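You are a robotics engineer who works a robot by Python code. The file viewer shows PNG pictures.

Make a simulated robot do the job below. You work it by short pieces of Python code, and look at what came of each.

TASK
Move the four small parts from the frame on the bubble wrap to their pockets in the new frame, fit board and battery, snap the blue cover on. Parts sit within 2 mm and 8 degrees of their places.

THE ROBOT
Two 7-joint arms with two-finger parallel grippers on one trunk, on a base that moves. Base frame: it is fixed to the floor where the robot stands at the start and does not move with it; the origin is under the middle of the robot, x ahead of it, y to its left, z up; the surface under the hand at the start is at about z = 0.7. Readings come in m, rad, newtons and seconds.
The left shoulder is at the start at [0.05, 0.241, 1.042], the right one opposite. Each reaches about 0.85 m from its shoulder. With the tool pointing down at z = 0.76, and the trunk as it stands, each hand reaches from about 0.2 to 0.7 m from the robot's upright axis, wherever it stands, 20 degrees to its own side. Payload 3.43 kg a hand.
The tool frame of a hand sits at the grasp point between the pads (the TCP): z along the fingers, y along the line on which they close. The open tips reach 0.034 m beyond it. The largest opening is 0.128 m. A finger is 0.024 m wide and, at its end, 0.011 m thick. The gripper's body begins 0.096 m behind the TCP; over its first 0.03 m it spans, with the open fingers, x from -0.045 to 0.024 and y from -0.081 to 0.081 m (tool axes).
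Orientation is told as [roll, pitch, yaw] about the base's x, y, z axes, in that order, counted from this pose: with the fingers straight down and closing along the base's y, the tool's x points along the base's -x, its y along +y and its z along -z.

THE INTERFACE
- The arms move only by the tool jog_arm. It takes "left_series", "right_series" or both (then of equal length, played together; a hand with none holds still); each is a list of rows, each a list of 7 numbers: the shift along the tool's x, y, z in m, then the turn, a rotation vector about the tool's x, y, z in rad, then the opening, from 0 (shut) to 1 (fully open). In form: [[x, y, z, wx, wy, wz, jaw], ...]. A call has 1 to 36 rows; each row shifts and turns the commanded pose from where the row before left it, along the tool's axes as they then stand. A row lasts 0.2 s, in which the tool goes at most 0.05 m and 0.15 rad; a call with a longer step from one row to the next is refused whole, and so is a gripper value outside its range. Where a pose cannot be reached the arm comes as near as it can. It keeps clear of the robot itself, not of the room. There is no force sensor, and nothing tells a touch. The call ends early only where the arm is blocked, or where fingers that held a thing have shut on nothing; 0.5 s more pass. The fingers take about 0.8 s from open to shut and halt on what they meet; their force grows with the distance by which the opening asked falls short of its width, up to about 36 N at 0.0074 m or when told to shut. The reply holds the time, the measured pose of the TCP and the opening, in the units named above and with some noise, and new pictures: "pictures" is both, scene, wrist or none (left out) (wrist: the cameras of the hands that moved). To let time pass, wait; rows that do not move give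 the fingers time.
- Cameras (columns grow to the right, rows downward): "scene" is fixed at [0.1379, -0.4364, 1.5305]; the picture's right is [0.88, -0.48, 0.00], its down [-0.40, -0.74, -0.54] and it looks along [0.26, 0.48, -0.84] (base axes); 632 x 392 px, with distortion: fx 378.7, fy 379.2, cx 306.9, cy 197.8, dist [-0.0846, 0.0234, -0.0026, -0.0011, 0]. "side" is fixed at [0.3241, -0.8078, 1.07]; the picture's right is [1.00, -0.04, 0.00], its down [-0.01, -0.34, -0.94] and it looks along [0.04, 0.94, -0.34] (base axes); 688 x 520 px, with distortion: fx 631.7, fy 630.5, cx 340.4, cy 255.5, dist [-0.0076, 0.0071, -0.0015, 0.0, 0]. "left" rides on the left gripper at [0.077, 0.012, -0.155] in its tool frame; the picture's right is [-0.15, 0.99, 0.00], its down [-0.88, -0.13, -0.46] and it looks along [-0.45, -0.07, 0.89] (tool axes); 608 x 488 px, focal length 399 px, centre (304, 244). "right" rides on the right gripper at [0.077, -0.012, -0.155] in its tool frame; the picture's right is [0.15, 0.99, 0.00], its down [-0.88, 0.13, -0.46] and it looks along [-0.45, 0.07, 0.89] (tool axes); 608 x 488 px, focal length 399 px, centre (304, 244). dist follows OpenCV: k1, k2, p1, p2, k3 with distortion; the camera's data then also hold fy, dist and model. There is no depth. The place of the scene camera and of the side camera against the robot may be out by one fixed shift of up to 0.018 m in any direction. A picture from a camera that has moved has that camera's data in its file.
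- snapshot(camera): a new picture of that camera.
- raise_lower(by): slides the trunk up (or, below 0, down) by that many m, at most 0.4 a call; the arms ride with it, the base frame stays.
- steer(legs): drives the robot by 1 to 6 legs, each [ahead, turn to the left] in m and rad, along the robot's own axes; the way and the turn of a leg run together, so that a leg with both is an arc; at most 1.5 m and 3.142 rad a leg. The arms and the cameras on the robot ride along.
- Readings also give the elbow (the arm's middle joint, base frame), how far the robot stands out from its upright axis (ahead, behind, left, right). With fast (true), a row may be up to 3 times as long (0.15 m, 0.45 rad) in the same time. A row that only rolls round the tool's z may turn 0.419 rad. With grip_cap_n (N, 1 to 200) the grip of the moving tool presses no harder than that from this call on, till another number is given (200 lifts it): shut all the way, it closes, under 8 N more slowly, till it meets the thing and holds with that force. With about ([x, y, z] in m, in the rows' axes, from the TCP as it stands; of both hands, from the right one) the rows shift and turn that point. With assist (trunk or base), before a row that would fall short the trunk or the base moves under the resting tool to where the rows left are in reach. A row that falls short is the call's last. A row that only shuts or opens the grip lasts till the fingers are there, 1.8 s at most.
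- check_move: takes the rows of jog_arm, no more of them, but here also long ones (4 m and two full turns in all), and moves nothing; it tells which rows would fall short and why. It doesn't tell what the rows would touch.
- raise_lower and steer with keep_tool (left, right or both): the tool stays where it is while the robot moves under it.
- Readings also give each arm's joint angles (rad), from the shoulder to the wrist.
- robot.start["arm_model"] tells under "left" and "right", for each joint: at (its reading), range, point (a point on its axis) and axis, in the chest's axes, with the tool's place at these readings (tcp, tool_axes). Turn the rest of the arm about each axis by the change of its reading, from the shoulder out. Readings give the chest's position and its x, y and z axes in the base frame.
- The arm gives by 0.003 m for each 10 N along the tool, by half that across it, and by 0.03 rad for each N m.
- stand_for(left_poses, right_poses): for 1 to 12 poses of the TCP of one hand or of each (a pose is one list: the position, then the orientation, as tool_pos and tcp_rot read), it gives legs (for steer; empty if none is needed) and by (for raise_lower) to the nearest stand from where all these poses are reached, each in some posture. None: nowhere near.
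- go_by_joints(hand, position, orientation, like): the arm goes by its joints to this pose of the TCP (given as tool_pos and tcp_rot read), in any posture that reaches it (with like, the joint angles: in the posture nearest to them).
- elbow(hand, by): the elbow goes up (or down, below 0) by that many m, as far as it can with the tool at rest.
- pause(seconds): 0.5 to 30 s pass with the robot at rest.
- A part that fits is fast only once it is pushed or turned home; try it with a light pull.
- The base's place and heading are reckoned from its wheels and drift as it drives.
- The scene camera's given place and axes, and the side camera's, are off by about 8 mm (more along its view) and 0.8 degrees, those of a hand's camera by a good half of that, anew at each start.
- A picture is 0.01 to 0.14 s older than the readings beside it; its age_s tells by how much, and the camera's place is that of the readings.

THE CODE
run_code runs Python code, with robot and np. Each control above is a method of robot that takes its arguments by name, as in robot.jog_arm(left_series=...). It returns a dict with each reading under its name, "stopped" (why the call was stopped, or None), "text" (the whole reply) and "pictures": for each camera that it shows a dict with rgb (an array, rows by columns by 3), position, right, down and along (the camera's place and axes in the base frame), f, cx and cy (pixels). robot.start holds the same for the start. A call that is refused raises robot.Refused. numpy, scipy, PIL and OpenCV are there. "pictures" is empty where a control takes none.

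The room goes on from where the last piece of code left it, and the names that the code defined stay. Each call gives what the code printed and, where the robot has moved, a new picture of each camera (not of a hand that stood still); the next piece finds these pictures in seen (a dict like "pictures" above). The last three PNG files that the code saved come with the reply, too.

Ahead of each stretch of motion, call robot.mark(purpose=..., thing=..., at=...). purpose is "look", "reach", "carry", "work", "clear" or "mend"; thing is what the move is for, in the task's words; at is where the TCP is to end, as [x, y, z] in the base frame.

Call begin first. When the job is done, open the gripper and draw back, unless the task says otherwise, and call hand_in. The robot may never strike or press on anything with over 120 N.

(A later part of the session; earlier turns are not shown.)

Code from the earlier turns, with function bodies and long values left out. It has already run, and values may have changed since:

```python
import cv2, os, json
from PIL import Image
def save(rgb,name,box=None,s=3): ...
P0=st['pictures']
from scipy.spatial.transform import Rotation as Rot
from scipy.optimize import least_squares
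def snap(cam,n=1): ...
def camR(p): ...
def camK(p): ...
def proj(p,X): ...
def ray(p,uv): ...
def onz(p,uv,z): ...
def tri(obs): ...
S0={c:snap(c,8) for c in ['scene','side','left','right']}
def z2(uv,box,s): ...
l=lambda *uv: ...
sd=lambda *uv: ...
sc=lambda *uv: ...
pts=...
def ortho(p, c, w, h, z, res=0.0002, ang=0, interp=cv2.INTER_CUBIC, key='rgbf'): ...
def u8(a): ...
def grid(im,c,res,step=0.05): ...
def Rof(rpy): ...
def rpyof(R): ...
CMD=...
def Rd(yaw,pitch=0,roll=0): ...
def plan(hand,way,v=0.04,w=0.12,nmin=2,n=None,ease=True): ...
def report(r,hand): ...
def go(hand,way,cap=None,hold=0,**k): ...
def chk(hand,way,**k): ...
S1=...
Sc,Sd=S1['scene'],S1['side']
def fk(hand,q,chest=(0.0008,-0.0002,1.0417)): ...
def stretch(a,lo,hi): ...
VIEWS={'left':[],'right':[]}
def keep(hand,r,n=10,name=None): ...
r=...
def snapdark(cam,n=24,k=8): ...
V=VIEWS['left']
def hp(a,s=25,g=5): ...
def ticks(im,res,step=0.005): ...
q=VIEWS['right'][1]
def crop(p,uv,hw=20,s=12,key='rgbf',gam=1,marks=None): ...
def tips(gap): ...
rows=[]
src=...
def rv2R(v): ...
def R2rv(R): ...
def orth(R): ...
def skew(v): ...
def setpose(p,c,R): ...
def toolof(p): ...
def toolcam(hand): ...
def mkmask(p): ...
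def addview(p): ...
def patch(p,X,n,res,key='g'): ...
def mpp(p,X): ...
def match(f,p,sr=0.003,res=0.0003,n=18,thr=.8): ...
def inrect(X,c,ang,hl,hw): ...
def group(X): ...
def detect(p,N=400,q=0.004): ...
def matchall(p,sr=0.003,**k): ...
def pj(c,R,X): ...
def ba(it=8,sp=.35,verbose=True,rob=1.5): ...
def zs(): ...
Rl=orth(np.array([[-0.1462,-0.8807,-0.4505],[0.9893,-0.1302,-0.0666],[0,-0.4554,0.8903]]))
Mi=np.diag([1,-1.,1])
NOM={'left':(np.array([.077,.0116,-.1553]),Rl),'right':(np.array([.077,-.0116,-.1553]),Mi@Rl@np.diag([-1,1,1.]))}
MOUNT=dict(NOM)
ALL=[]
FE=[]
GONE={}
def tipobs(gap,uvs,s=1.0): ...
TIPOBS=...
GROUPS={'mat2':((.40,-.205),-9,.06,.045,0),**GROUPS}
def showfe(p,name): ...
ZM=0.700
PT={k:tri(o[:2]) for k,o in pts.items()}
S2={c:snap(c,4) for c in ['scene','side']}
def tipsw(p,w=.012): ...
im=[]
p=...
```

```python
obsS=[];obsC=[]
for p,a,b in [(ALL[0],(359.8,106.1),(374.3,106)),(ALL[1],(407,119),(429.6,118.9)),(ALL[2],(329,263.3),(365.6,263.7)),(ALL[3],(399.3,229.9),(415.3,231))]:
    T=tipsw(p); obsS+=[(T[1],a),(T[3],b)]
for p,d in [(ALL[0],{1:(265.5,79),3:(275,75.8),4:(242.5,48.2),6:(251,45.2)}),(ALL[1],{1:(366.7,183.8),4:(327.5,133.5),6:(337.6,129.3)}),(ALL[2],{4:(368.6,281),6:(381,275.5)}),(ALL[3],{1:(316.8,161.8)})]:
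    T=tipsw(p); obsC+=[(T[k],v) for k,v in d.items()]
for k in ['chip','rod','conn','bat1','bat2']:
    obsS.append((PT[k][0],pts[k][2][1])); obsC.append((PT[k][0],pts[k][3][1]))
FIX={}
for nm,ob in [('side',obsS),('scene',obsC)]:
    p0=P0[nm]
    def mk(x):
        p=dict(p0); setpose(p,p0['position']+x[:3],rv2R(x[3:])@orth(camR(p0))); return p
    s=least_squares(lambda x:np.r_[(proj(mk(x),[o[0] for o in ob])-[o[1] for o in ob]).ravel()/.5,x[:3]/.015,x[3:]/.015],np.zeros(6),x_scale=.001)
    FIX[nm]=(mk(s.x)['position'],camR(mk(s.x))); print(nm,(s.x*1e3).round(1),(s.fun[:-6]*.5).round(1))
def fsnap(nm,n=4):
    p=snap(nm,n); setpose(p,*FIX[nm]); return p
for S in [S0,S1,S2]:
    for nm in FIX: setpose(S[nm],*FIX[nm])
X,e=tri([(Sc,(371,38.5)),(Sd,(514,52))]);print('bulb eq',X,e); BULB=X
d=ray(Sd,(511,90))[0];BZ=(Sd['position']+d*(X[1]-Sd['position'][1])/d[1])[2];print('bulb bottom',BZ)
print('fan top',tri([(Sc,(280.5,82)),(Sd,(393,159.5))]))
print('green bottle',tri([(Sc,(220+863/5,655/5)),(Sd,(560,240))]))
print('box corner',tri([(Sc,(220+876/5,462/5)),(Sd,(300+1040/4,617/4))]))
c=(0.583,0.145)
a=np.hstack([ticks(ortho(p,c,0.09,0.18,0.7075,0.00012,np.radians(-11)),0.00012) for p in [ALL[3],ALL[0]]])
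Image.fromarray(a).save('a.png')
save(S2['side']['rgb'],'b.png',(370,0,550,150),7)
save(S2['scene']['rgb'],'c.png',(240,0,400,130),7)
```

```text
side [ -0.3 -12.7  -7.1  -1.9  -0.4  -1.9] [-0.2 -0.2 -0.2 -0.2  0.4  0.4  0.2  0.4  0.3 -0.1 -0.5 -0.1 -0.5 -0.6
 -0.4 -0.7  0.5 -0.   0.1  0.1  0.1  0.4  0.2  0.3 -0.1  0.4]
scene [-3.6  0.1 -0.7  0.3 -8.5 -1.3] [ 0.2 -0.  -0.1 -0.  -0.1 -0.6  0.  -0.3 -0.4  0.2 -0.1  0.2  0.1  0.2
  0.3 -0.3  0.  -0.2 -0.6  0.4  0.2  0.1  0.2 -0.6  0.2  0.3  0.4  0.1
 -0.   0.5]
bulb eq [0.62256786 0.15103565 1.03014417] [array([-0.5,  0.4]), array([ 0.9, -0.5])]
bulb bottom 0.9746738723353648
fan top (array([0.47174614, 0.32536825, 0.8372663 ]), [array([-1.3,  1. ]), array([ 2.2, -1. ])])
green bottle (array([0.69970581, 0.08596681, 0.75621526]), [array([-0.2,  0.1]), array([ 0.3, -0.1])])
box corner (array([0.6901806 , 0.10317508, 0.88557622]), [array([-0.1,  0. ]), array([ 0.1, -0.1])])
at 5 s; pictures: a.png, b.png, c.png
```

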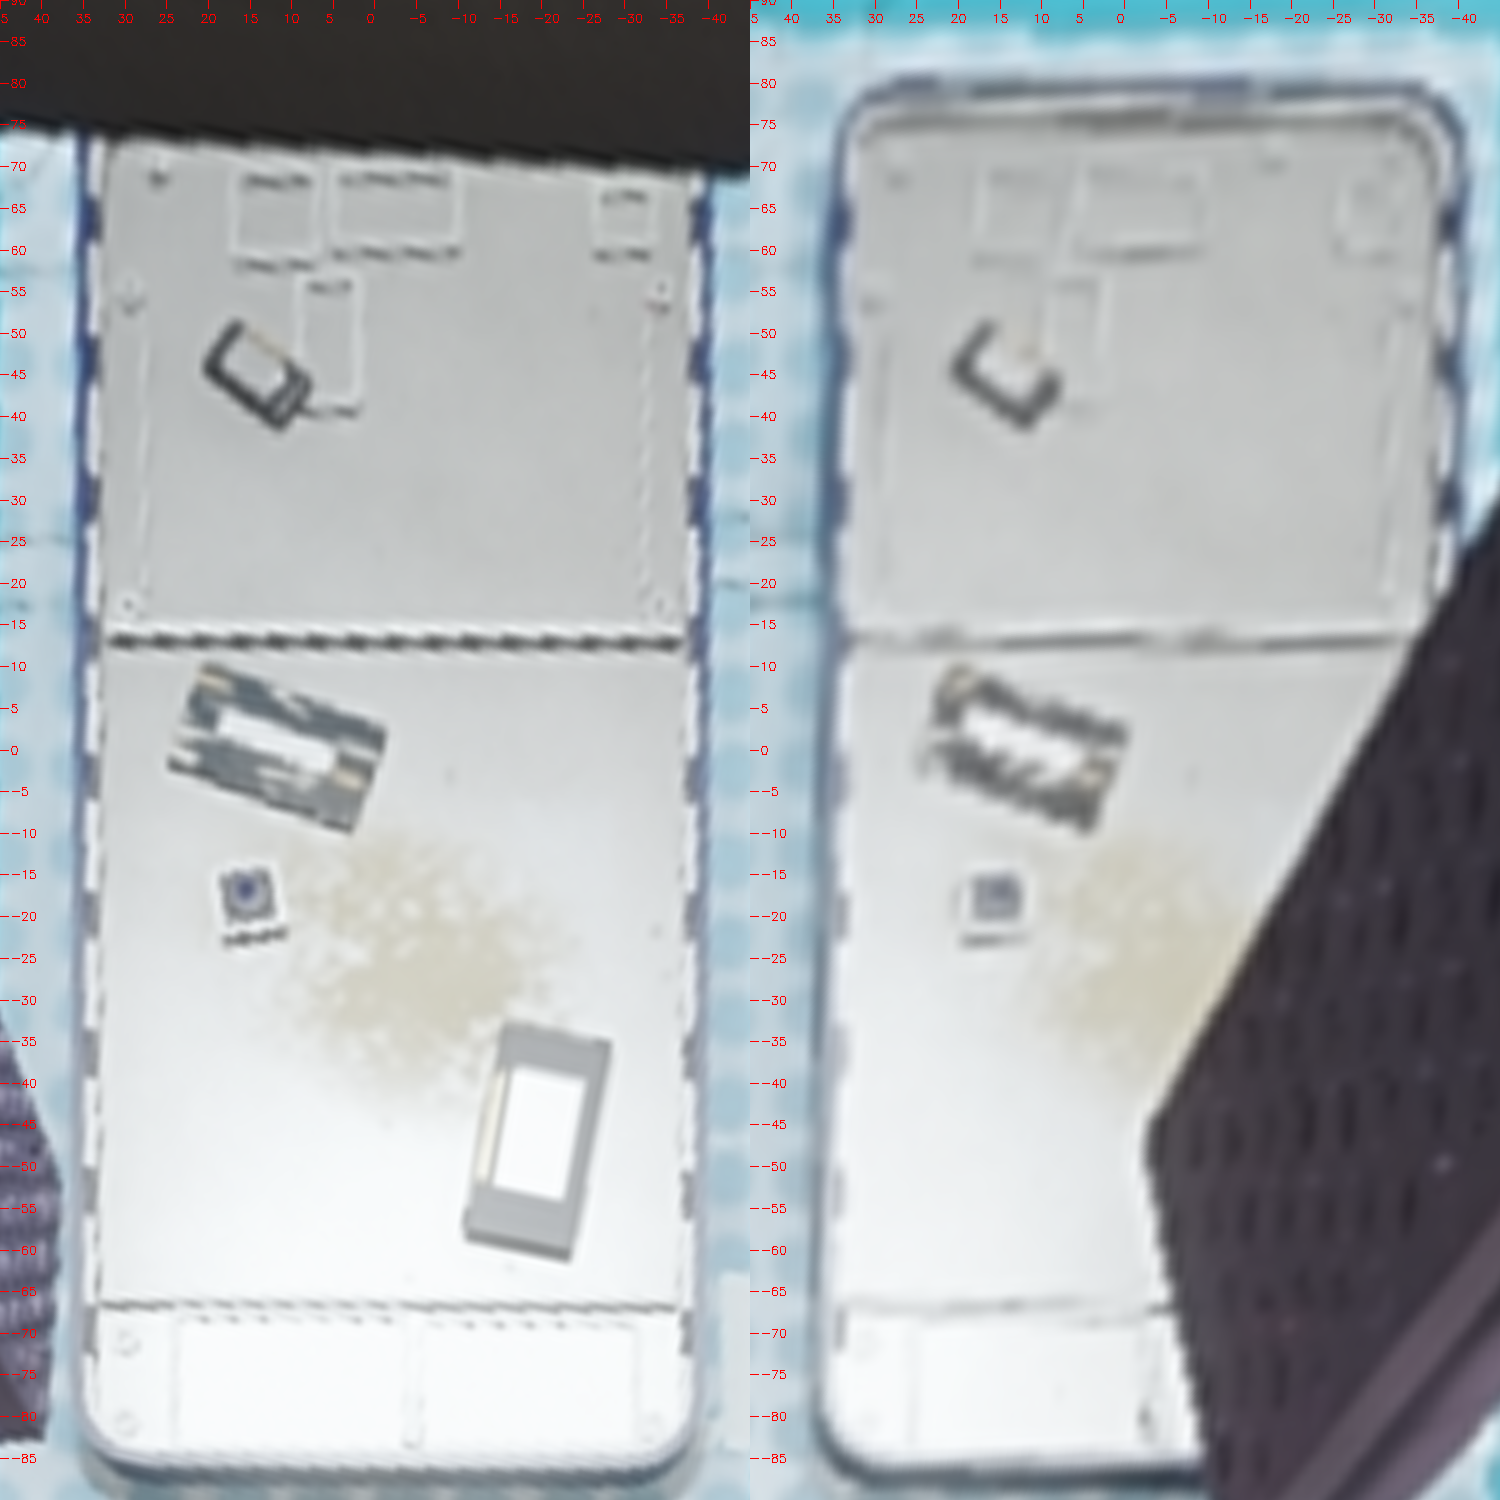

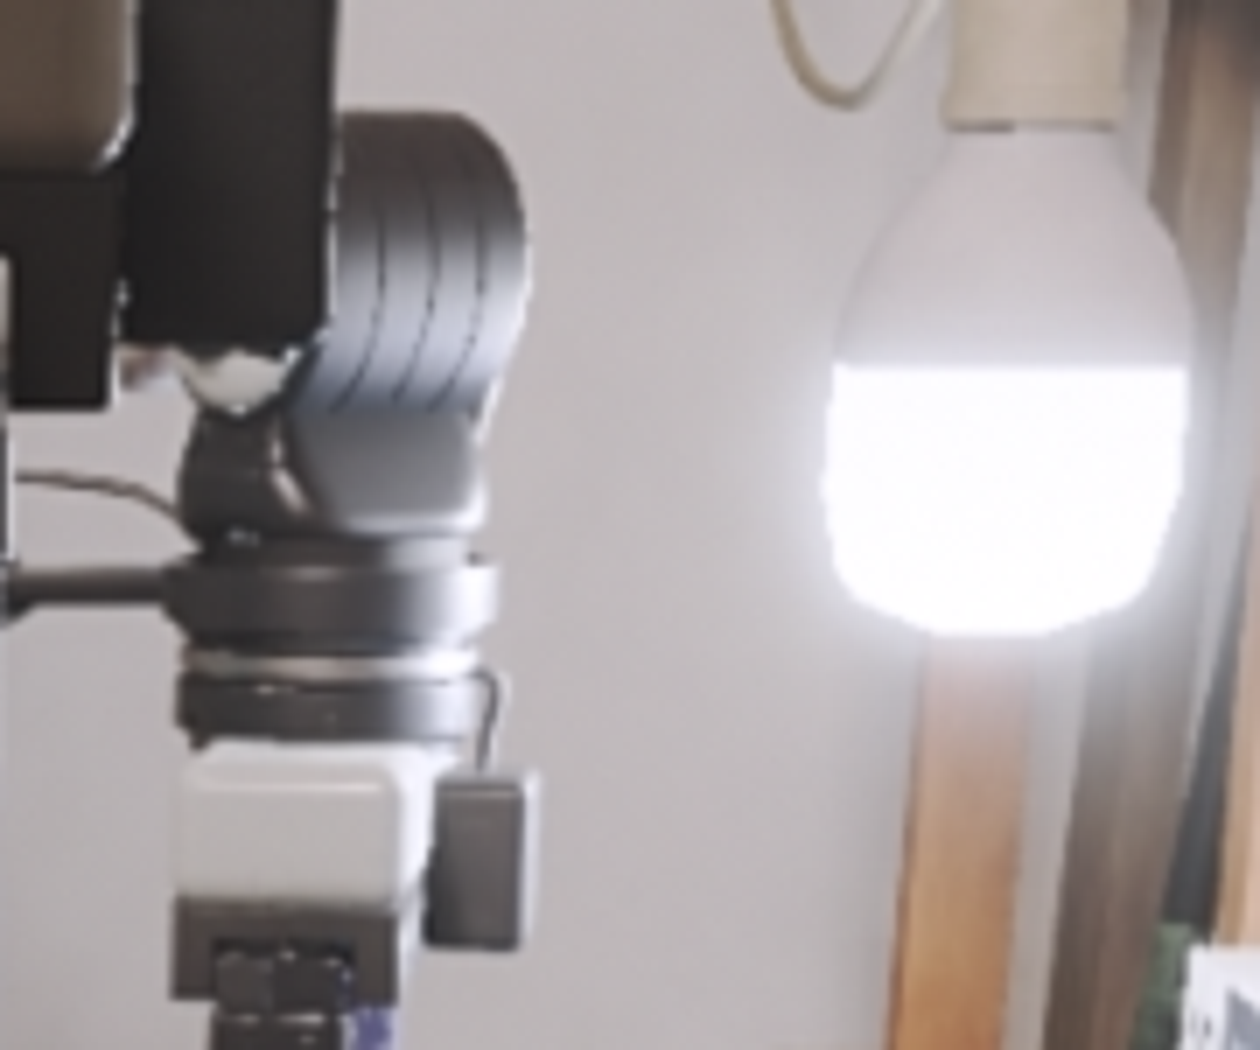

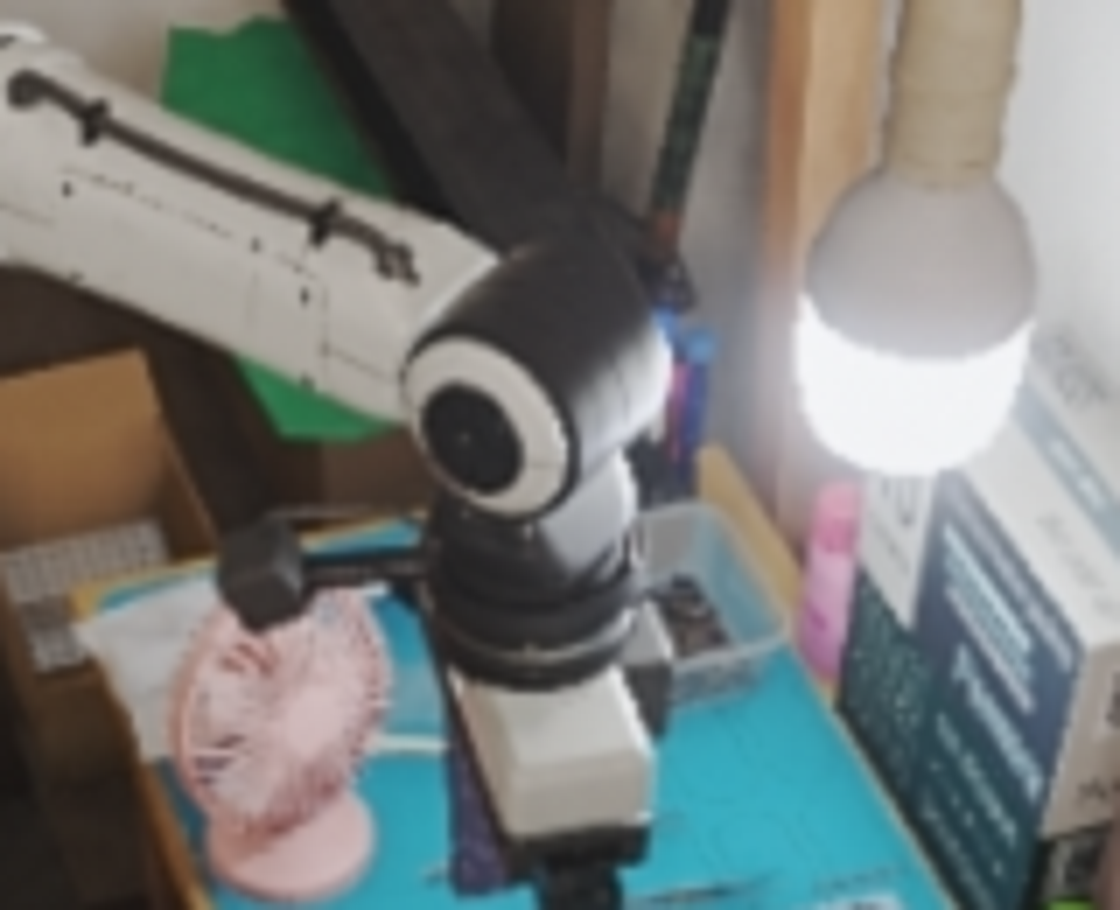

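```python
def planeview(p,cam,O,eu,ev,w,h,res,key='rgbf'):
    nu=int(round(w/res)); nv=int(round(h/res))
    U,W=np.meshgrid((np.arange(nu)-nu/2+.5)*res,(np.arange(nv)-nv/2+.5)*res)
    uv=proj(cam,np.array(O)-U[...,None]*np.array(eu)-W[...,None]*np.array(ev)).astype(np.float32)
    return cv2.remap(p[key].astype(np.float32),uv[...,0],uv[...,1],cv2.INTER_CUBIC)
def gam(a,g): return 255*(np.clip(a,0,255)/255)**g
im=[]
for p,s in [(ALL[0],1),(ALL[3],1),(ALL[3],-1),(ALL[2],1)]:
    im.append(ticks(gam(planeview(p,toolcam(p['hand']),(0.0112,s*p['gap']/2,0.034-0.02),(0,s,0),(0,0,-1),0.04,0.06,0.0001),.6),0.0001))
Image.fromarray(np.hstack(im)).save('a.png')
im=[crop(ALL[3],(329,245),24,16),crop(ALL[3],(386,333),24,16)]
im2=[crop(S2['side'],(445,260),16,24),crop(S2['side'],(472,257),16,24)]
Image.fromarray(np.vstack([np.hstack(im),np.hstack(im2)])).save('b.png')
save(S2['scene']['rgb'],'c.png',(355,235,400,290),20)
```

```text
at 5 s; pictures: a.png, b.png, c.png
```

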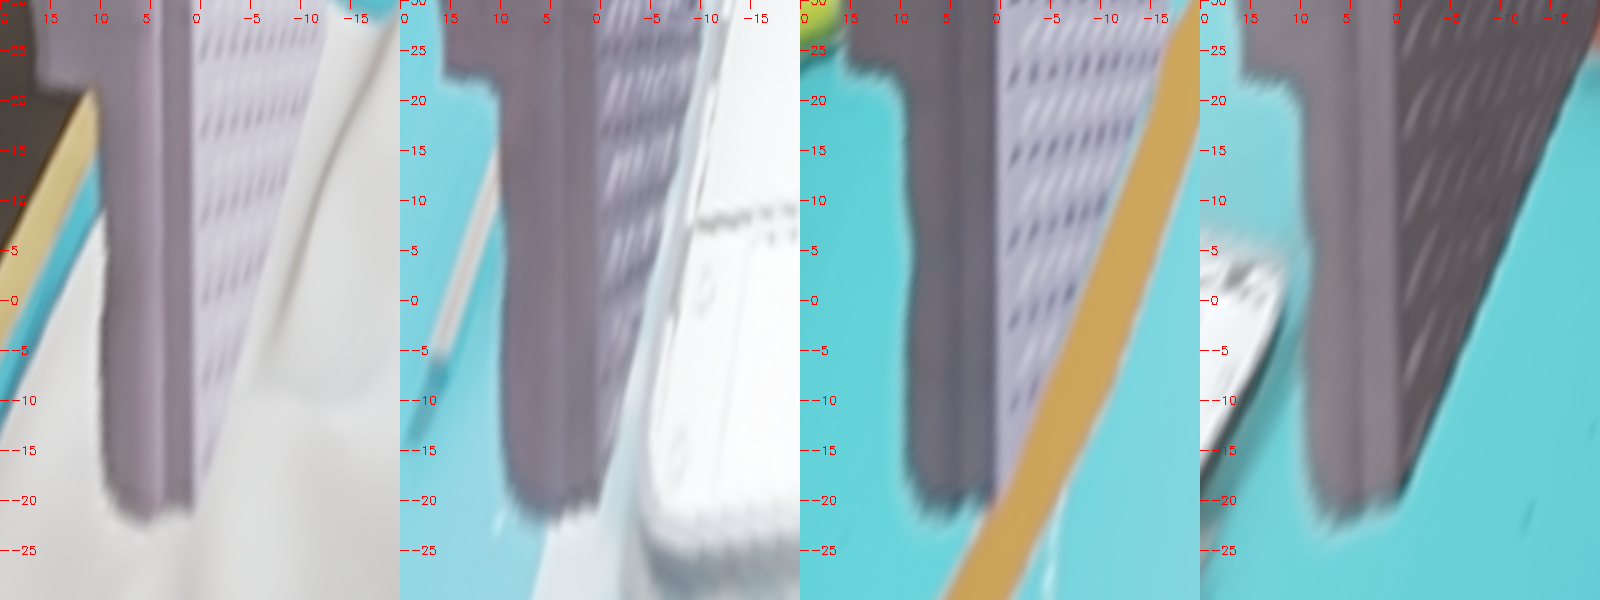

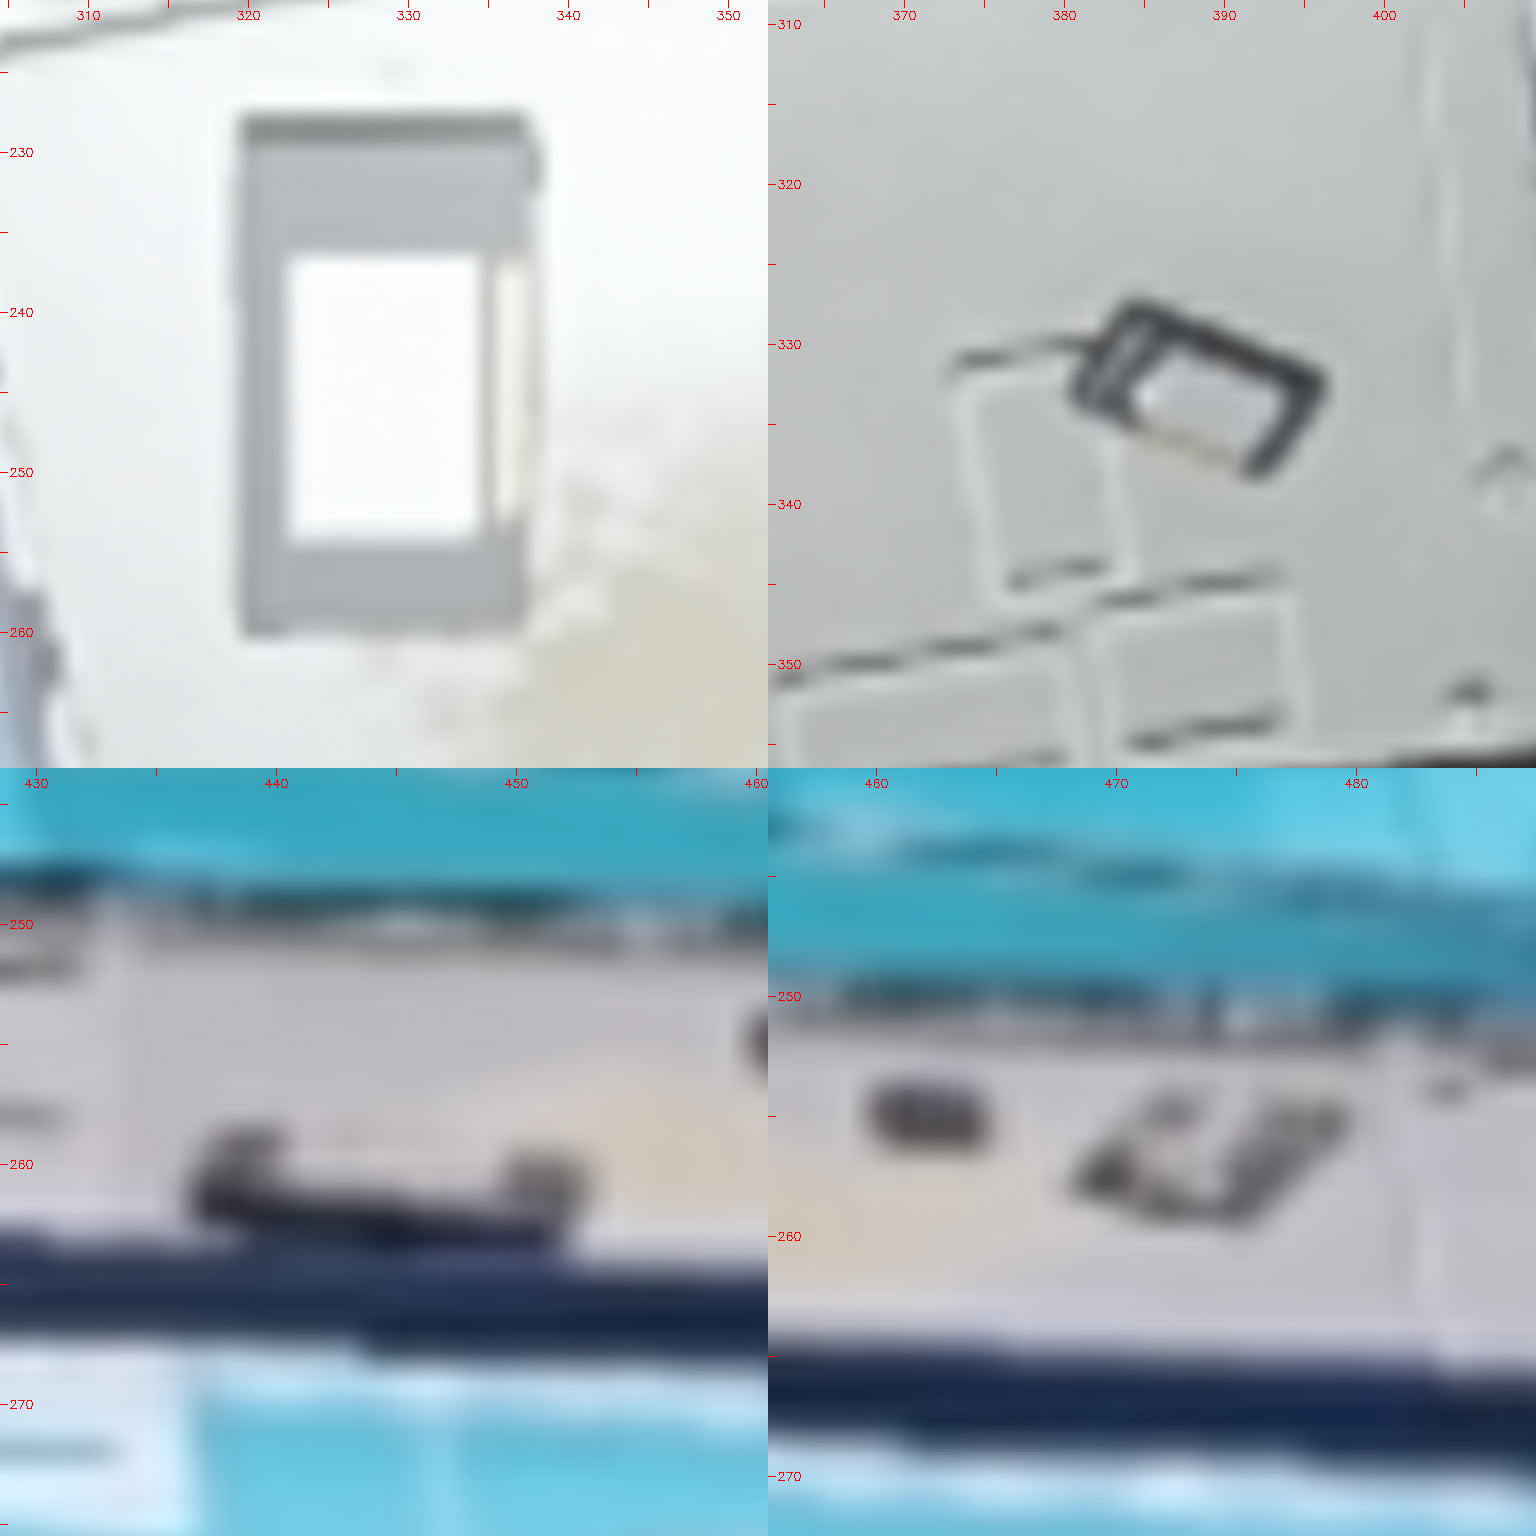

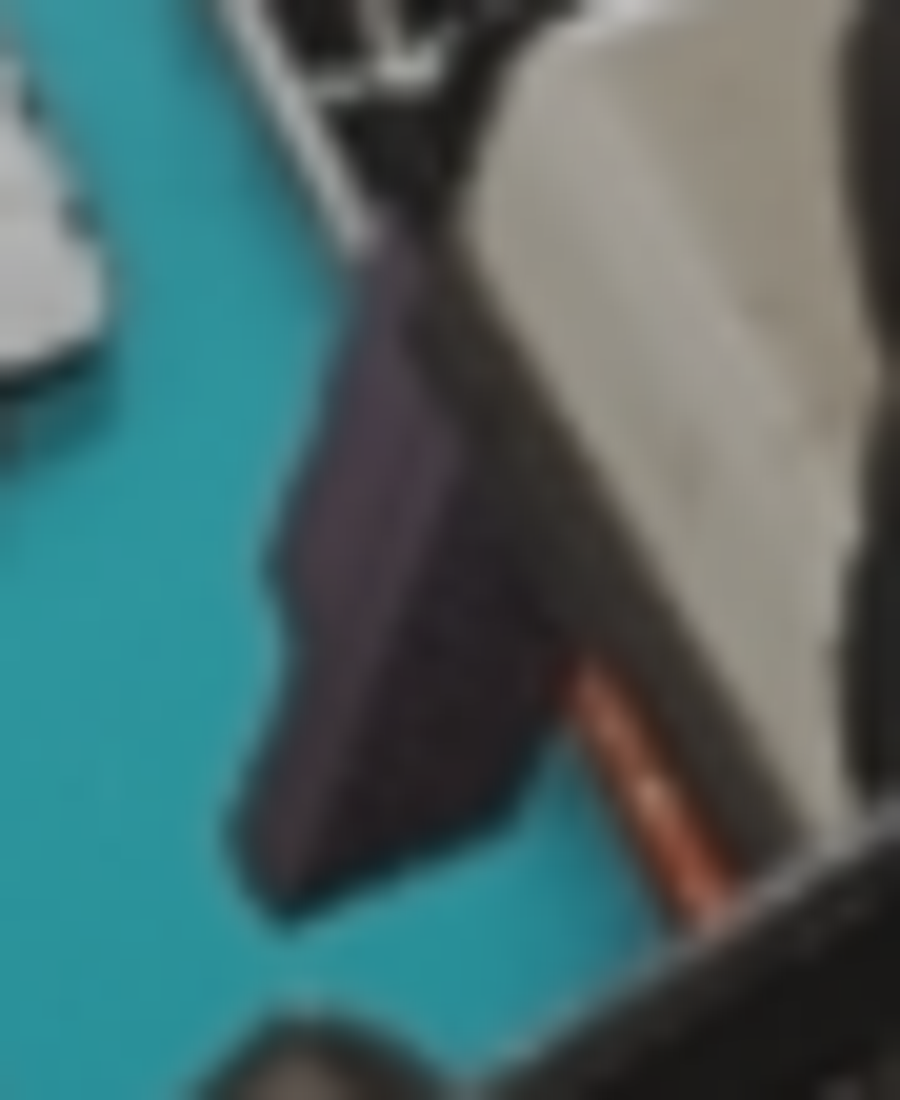

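```python
LOW=np.array([0.012,0,0.034])
def pose(L,yaw,tilt=0,gap=None,roll=0,pt=None):
    R=Rd(yaw,-tilt,roll); return (np.array(L)-R@(LOW if pt is None else np.array(pt)),R,gap)
def hd(a): return np.array([np.cos(np.radians(a)),np.sin(np.radians(a)),0])
def o2w(c,ang,p,q,z=0): return np.r_[c[:2],z]+hd(ang)*p/1e3+hd(ang+90)*q/1e3
def look(hand,r,held=None,det=True,n=10,sr=.003,verbose=True):
    p=keep(hand,r,n); p['held']=held; addview(p)
    a=matchall(p,sr); ba(3,verbose=False); b=matchall(p,.0015)
    if det:
        n0=len(FE); detect(p)
        for f in FE[n0:]:
            for q in ALL[:-1]:
                if q['id']>=SINCE.get(f['grp'],0):
                    uv=match(f,q,.0025)
                    if uv is not None: f['obs'][q['id']]=uv
    ba(5,verbose=verbose); t,R=toolof(p)
    print('id',p['id'],'matches',a,b,'tool',t.round(4),'-cmd',((t-CMD[hand][0])*1e3).round(2),'-meas',((t-p['meas'][0])*1e3).round(2),'rpy',np.degrees(rpyof(R)).round(2),'LOW',(t+R@LOW).round(4))
    return p
SINCE={}
L=o2w((0.583,0.145),-11,-60,-17,0.7055+0.02); print(L)
w=[pose(L,-22.5,20,0.034)]
c_=chk('left',w)
if 'every row' in c_['text']:
    r=go('left',w); p=look('left',r); zs()
    save(p['rgb'],'a.png',(190,110,430,290),6)
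    Image.fromarray(np.hstack([ticks(ortho(q,(0.583,0.145),0.09,0.18,0.7075,0.00012,np.radians(-11)),0.00012) for q in [p,ALL[3]]])).save('b.png')
```

```text
[0.52085862 0.13976088 0.7255    ]
4 every row is in reach
left t 6.2 stopped None pos [0.5216 0.1389 0.7613] err mm [ 1.1 -1.  -0.3] rot [  0.   -19.88 -22.52] gap 0.0345 q [1.51, 0.709, -1.677, 1.813, 1.246, -1.183, 0.782] elbow [0.2985, 0.4291, 1.0226] chest [0.0003, 0.0008, 1.0413]
view 2 cam in tool [  78.24   12.3  -154.84]
feat 210 obs 472 med px 0.079 p90 0.26
left mount mm [2.75 1.46 1.59] mrad [-9.7  0.7 -2.9] sd [0.46 0.44 0.54 1.88 2.36 1.5 ]
right mount mm [-1.01 -4.58 -5.56] mrad [-6.9 -0.8  2.3] sd [0.59 0.51 0.64 1.91 2.34 1.5 ]
id 4 matches 45 43 tool [0.5213 0.1396 0.7608] -cmd [ 0.78 -0.33 -0.71] -meas [ 0.01  0.18 -0.07] rpy [  0.04 -19.96 -22.51] LOW [0.5216 0.1395 0.7248]
mat2 20 [0.6986 0.6987 0.6987 0.6989 0.699 ]
new 26 [0.7038 0.7044 0.7047 0.7065 0.7072]
board 9 [0.7015 0.7015 0.7027 0.7035 0.7049]
bat 41 [0.703  0.7035 0.7043 0.7046 0.7048]
old 16 [0.7005 0.7053 0.7065 0.7076 0.7078]
cover 5 [0.713  0.7133 0.7135 0.7143 0.7149]
box 48 [0.71   0.7107 0.712  0.7123 0.713 ]
mat 45 [0.6994 0.7001 0.7003 0.7011 0.702 ]
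at 6 s; pictures: scene, left, side, a.png, b.png
```

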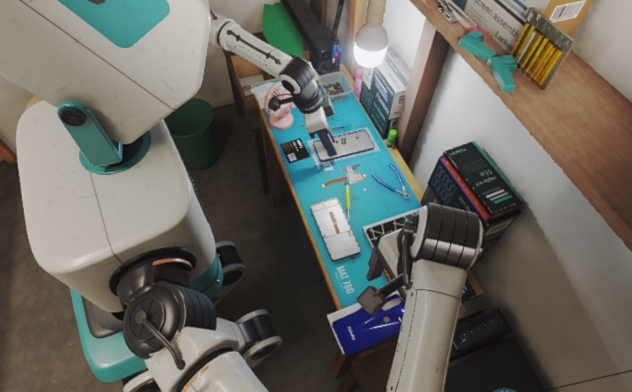

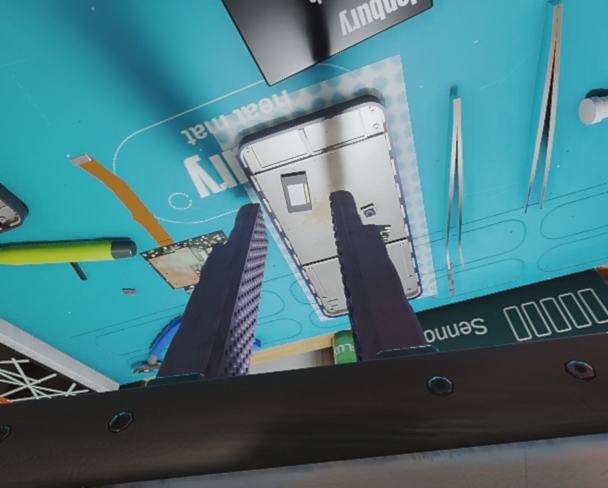

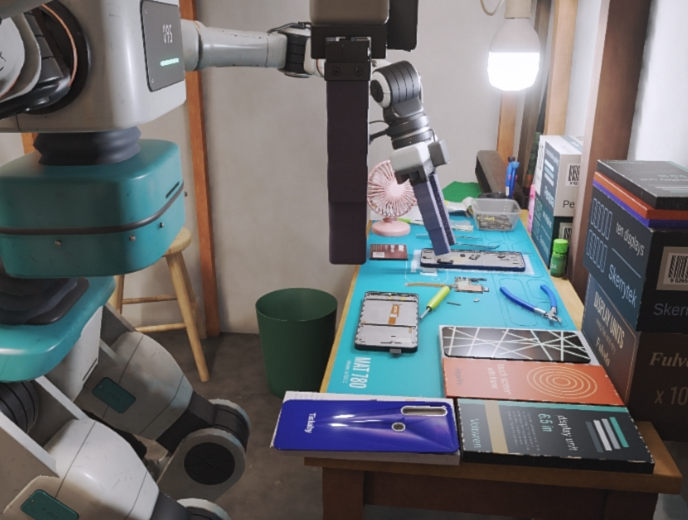

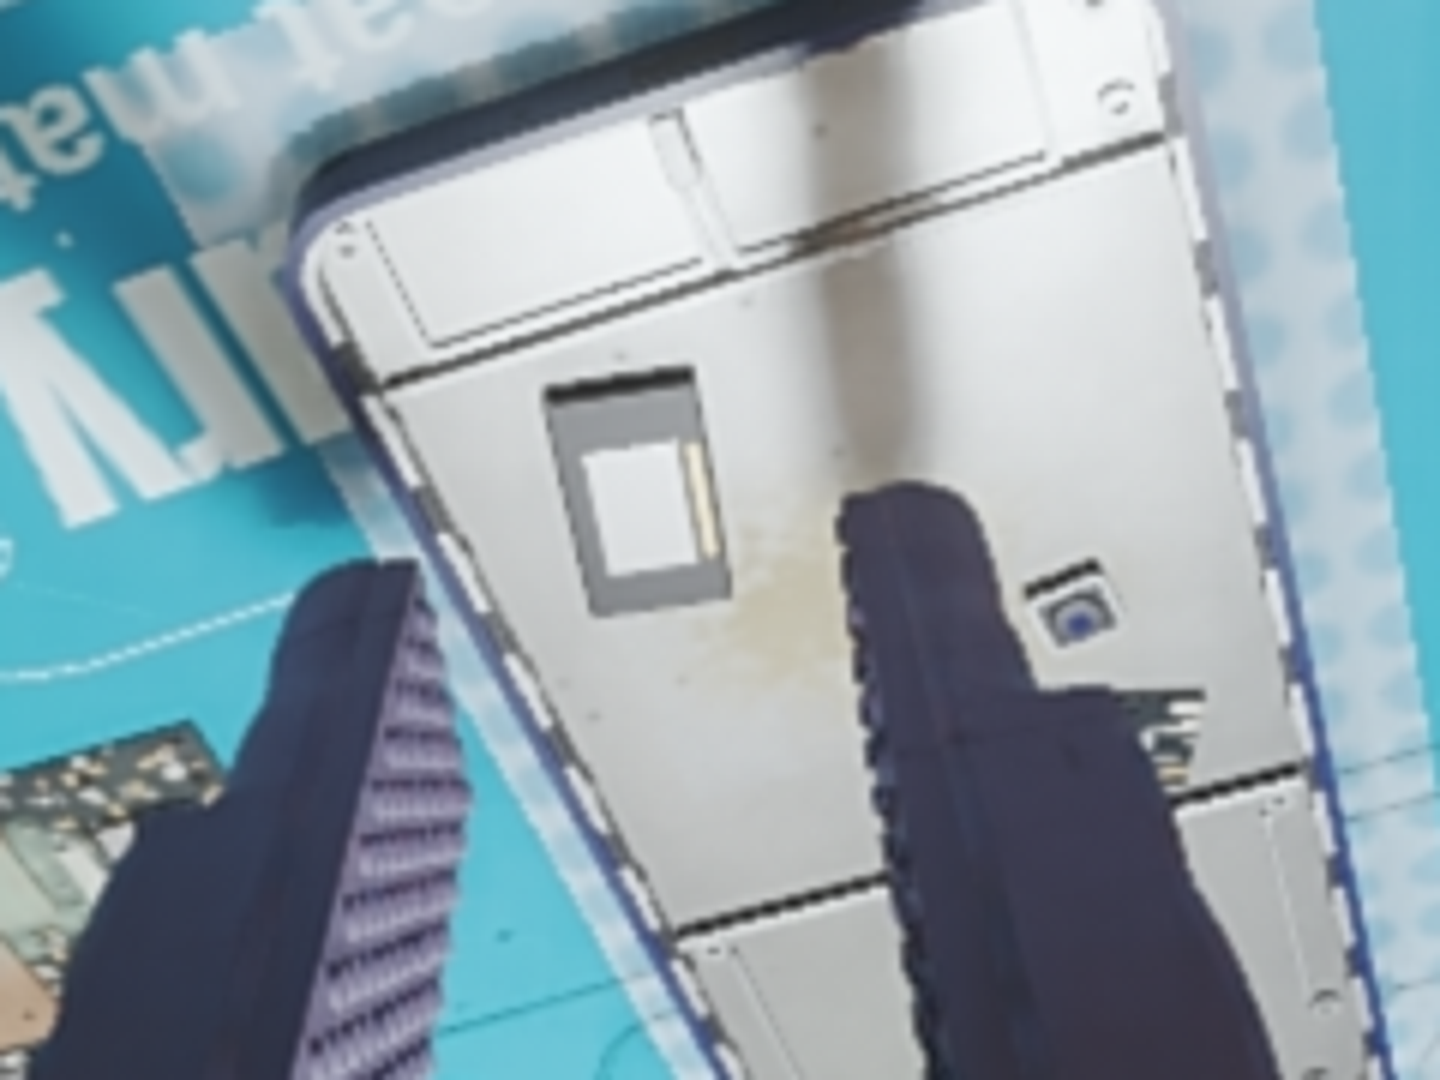

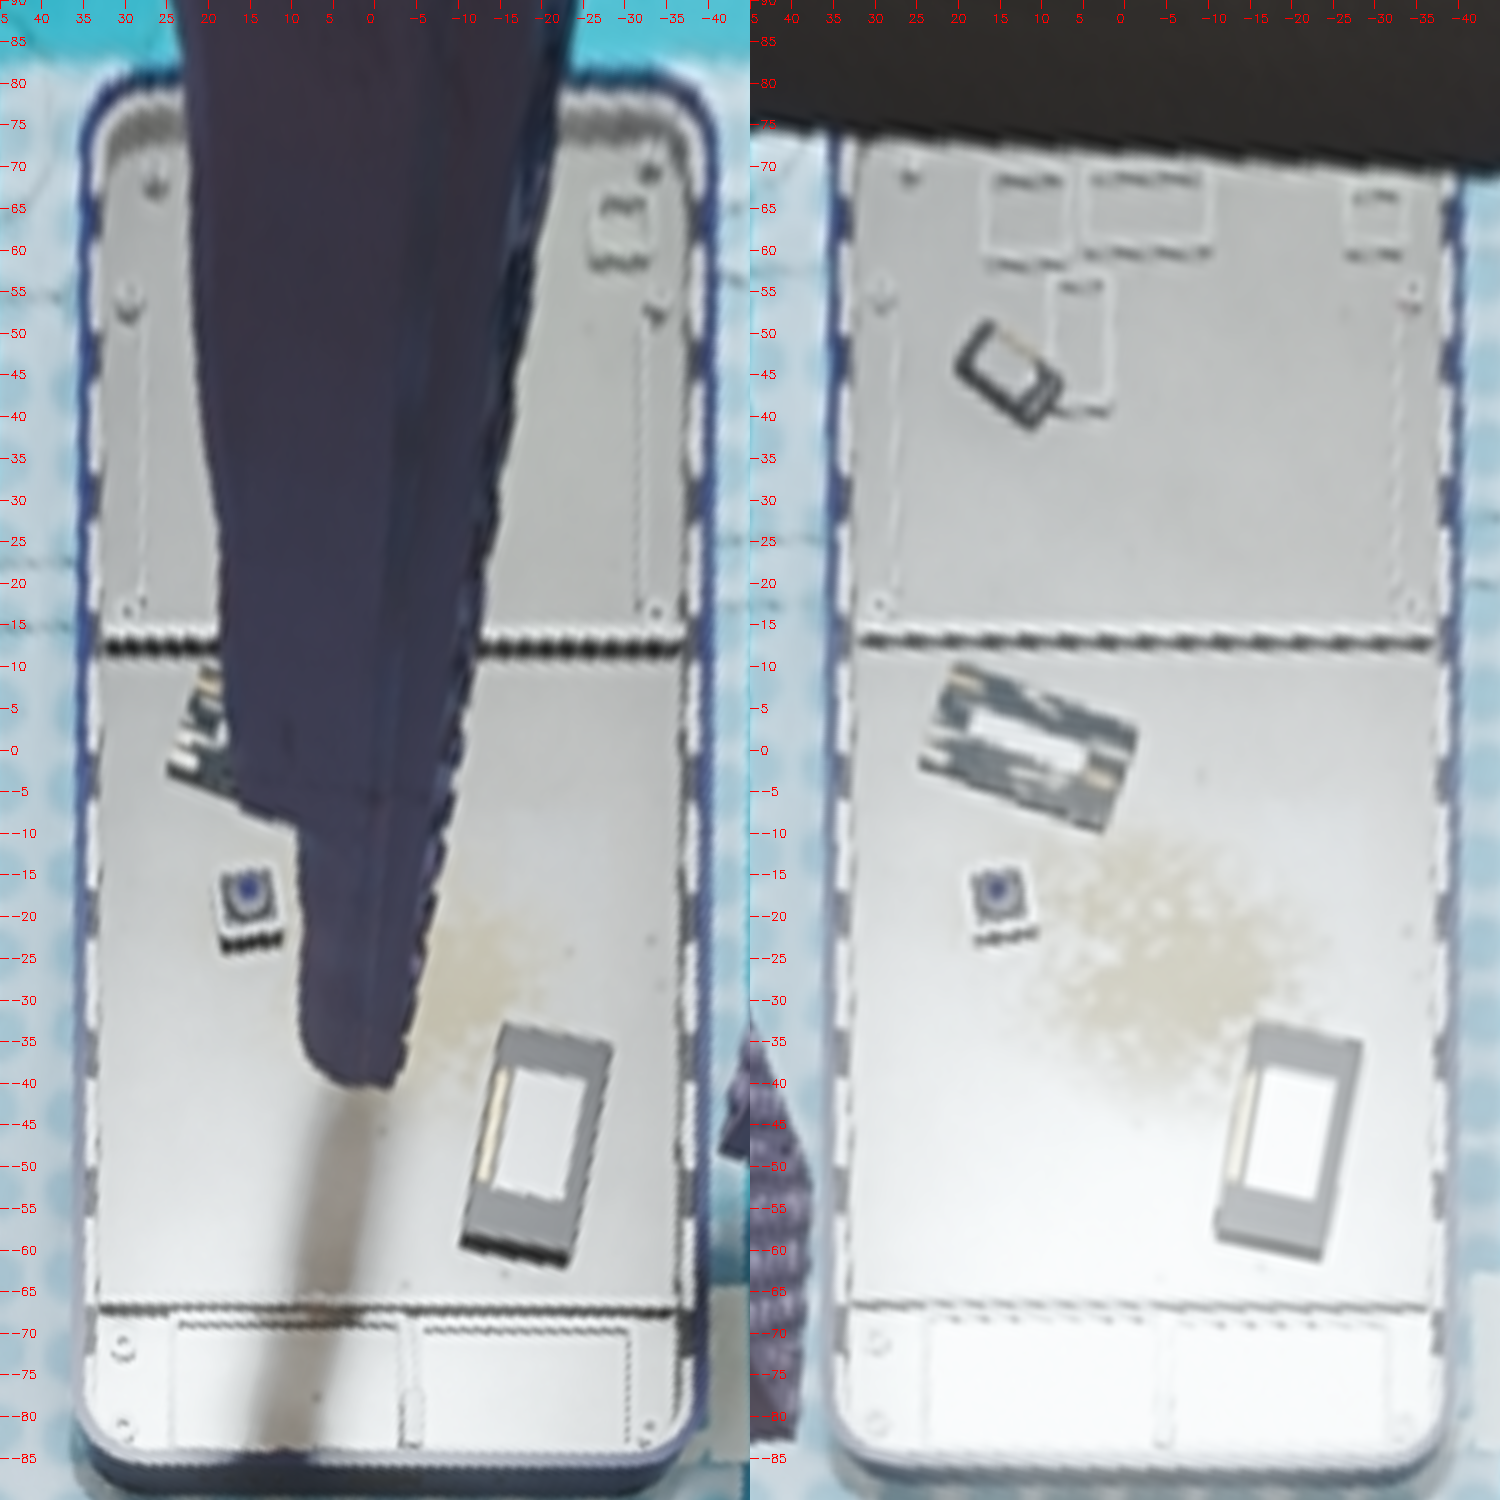

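```python
import matplotlib
matplotlib.use('Agg')
import matplotlib.pyplot as plt
print('ok')
```

```text
Traceback (most recent call last):
  File "code18", line 2, in <module>
    import matplotlib
ModuleNotFoundError: No module named 'matplotlib'
at 6 s; pictures: none, as the robot has not moved
```

```python
def prof(p,O,ang,prng,qrng,z,res=.05):
    """mean brightness along direction ang (mm), averaged over q range"""
    ps=np.arange(*prng,res); qs=np.arange(*qrng,.1); A,B=np.meshgrid(ps,qs)
    X=np.r_[O[:2],z]+A[...,None]*hd(ang)/1e3+B[...,None]*hd(ang+90)/1e3
    uv=proj(p,X).astype(np.float32)
    a=cv2.remap(p['rgbf'].astype(np.float32).mean(2),uv[...,0],uv[...,1],cv2.INTER_LINEAR)
    d=X.mean((0,1))-p['position']
    return ps,a.mean(0),d@hd(ang)/-d[2]
def edges(ps,a,thr=8):
    g=np.gradient(cv2.GaussianBlur(a[None],(0,0),2)[0],ps); m=np.abs(g)
    return [(round(float(ps[i]),2),int(g[i])) for i in range(3,len(g)-3) if m[i]>thr and m[i]==m[max(0,i-8):i+9].max()]
def plot(curves,W=760,H=260,title=''):
    im=np.full((H,W,3),255,np.uint8); x0=min(c[0][0] for c in curves); x1=max(c[0][-1] for c in curves)
    for x in range(int(np.ceil(x0)),int(x1)+1):
        u=int((x-x0)/(x1-x0)*W); cv2.line(im,(u,0),(u,H),(225,225,225),1)
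        if x1-x0<25 or x%2==0: cv2.putText(im,str(x),(u-8,H-4),0,.35,(0,0,0),1)
    for c,col in zip(curves,[(255,0,0),(0,140,0),(0,0,255),(200,140,0),(0,0,0),(200,0,200)]):
        cv2.polylines(im,[np.c_[(c[0]-x0)/(x1-x0)*W,H-c[1]/260*H].astype(np.int32)],False,col,1,cv2.LINE_AA)
    cv2.putText(im,title,(3,12),0,.45,(0,0,0),1); return im
O=(0.583,0.145); ims=[]
for nm,ang,pr,qr in [('mid rib L',-11,(8,19),(22,27)),('mid rib R',-11,(8,19),(-30,-15)),('bot rib L',-11,(-73,-62),(13,22)),('bot rib R',-11,(-73,-62),(-29,-8)),('top rim',-11,(68,86),(-30,-24)),('bot rim',-11,(-94,-78),(-28,-8)),('right rim',79,(-46,-32),(52,64)),('left rim',79,(28,42),(52,64))]:
    cs=[prof(q,O,ang,pr,qr,0.7075) for q in [ALL[4],ALL[3],ALL[0]]]
    print(nm,[(round(c[2],2),edges(c[0],c[1])) for c in cs[:2]]); ims.append(plot(cs,title=nm))
Image.fromarray(np.vstack([np.hstack(ims[i:i+2]) for i in range(0,8,2)])).save('a.png')
C=o2w(O,-11,-46.8,-19.5)
for nm,ang,pr,qr in [('len',-22.5,(-17,17),(-3,3)),('wid near',67.5,(-9,9),(8,12)),('wid far',67.5,(-9,9),(-12,-9))]:
    cs=[prof(q,C,ang,pr,qr,0.7075) for q in [ALL[4],ALL[3]]]; print(nm,[(round(c[2],2),edges(c[0],c[1],15)) for c in cs])
p=ALL[4]; uv=proj(toolcam('left'),np.array([[sx*.0112,sy*p['gap']/2,.034] for sy in(-1,1) for sx in (1,-1)])); print(uv)
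Image.fromarray(np.hstack([crop(p,uv[:2].mean(0),30,12,gam=.6,marks=uv),crop(p,uv[2:].mean(0),30,12,gam=.6,marks=uv)])).save('b.png')
def speck(p,X,r=1.6,sgn=-1):
    for it in range(2):
        a,_=patch(p,X,40,.0001); a=sgn*(cv2.GaussianBlur(a,(0,0),4)-cv2.GaussianBlur(a,(0,0),10)); k=int(r*10); w=a[40-k:41+k,40-k:41+k]; j,i=np.unravel_index(w.argmax(),w.shape)
        X=X+np.r_[(i-k)*1e-4,(j-k)*1e-4,0]; r=.5
    return proj(p,X)
for pq in [(-63.1,-15.7),(-64.2,-4),(-22.8,-33.4),(-24.2,-23.6),(-77.9,6.8),(-45.9,-1)]:
    X=onz(ALL[4],proj(ALL[4],o2w(O,-11,*pq,.7075)),.7047)
    print(pq,tri([(q,speck(q,X,1.0)) for q in [ALL[4],ALL[3]]]))
```

```text
mid rib L [(np.float64(1.14), [(11.1, -89), (13.45, 105), (15.3, -24)]), (np.float64(0.75), [(12.15, -76), (13.8, 91), (15.5, -19)])]
mid rib R [(np.float64(1.14), [(10.95, -87), (13.2, 99), (15.1, -20)]), (np.float64(0.75), [(11.95, -72), (13.6, 86), (15.3, -17)])]
bot rib L [(np.float64(0.67), [(-69.45, -97), (-68.65, 89), (-67.4, -109), (-66.45, 107)]), (np.float64(0.44), [(-68.7, -27), (-67.9, 14), (-66.95, -39), (-66.0, 41)])]
bot rib R [(np.float64(0.67), [(-70.15, -94), (-69.3, 99), (-68.0, -149), (-66.75, 139), (-65.45, -17), (-62.25, -21)]), (np.float64(0.44), [(-69.4, -19), (-68.6, 11), (-67.45, -56), (-66.35, 55)])]
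top rim [(np.float64(1.52), [(72.5, -34), (76.9, 32), (78.95, -56), (81.75, 44)]), (np.float64(1.0), [(69.45, -77)])]
bot rim [(np.float64(0.56), [(-93.1, -71), (-89.75, -51), (-88.6, 8), (-86.0, 117), (-84.25, 63)]), (np.float64(0.37), [(-91.9, -35), (-88.55, -30), (-86.25, 72), (-84.4, 21)])]
right rim [(np.float64(-0.35), [(-44.35, 46), (-43.25, -8), (-41.35, 9), (-40.15, -54), (-38.3, 92), (-37.05, -52), (-36.05, 76)]), (np.float64(-0.11), [(-45.8, 23), (-39.9, -11), (-38.35, 21), (-36.8, 22)])]
left rim [(np.float64(0.08), [(33.1, -36), (34.7, -45), (36.35, 19)]), (np.float64(0.18), [(32.85, -42), (33.65, 16), (34.75, -29), (36.25, 14), (37.65, -64), (39.3, 16), (40.35, -15)])]
len [(np.float64(0.82), [(-14.7, -148), (-12.5, 96), (-6.65, 77), (8.05, -67), (13.15, 62)]), (np.float64(0.52), [(-13.65, -98), (-12.1, 47), (-6.5, 61), (8.3, -47), (13.5, 40)])]
wid near [(np.float64(-0.07), [(-7.0, -105), (6.85, 106)]), (np.float64(0.07), [(-6.8, -52), (6.85, 61)])]
wid far [(np.float64(-0.07), [(-6.8, -101), (6.3, -18), (7.1, 111)]), (np.float64(0.07), [(-6.65, -59), (6.75, 44)])]
[[260.17702337 202.65622929]
 [268.38640262 242.16500932]
 [328.57920417 193.06069712]
 [333.55000126 233.40581898]]
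(-63.1, -15.7) (array([0.52031918, 0.14052832, 0.70385485]), [array([-0.2, -0.1]), array([0.1, 0.1])])
(-64.2, -4) (array([0.52161271, 0.15268634, 0.70401248]), [array([0.1, 0. ]), array([-0., -0.])])
(-22.8, -33.4) (array([0.5569465 , 0.11521513, 0.70434018]), [array([0., 0.]), array([-0., -0.])])
(-24.2, -23.6) (array([0.55794846, 0.12509823, 0.70372051]), [array([-0.1, -0. ]), array([0., 0.])])
(-77.9, 6.8) (array([0.50681653, 0.16714489, 0.70973883]), [array([0.2, 0.1]), array([-0.1, -0.1])])
(-45.9, -1) (array([0.54048957, 0.15183464, 0.7040522 ]), [array([0.1, 0. ]), array([-0., -0.])])
at 6 s; pictures: a.png, b.png
```

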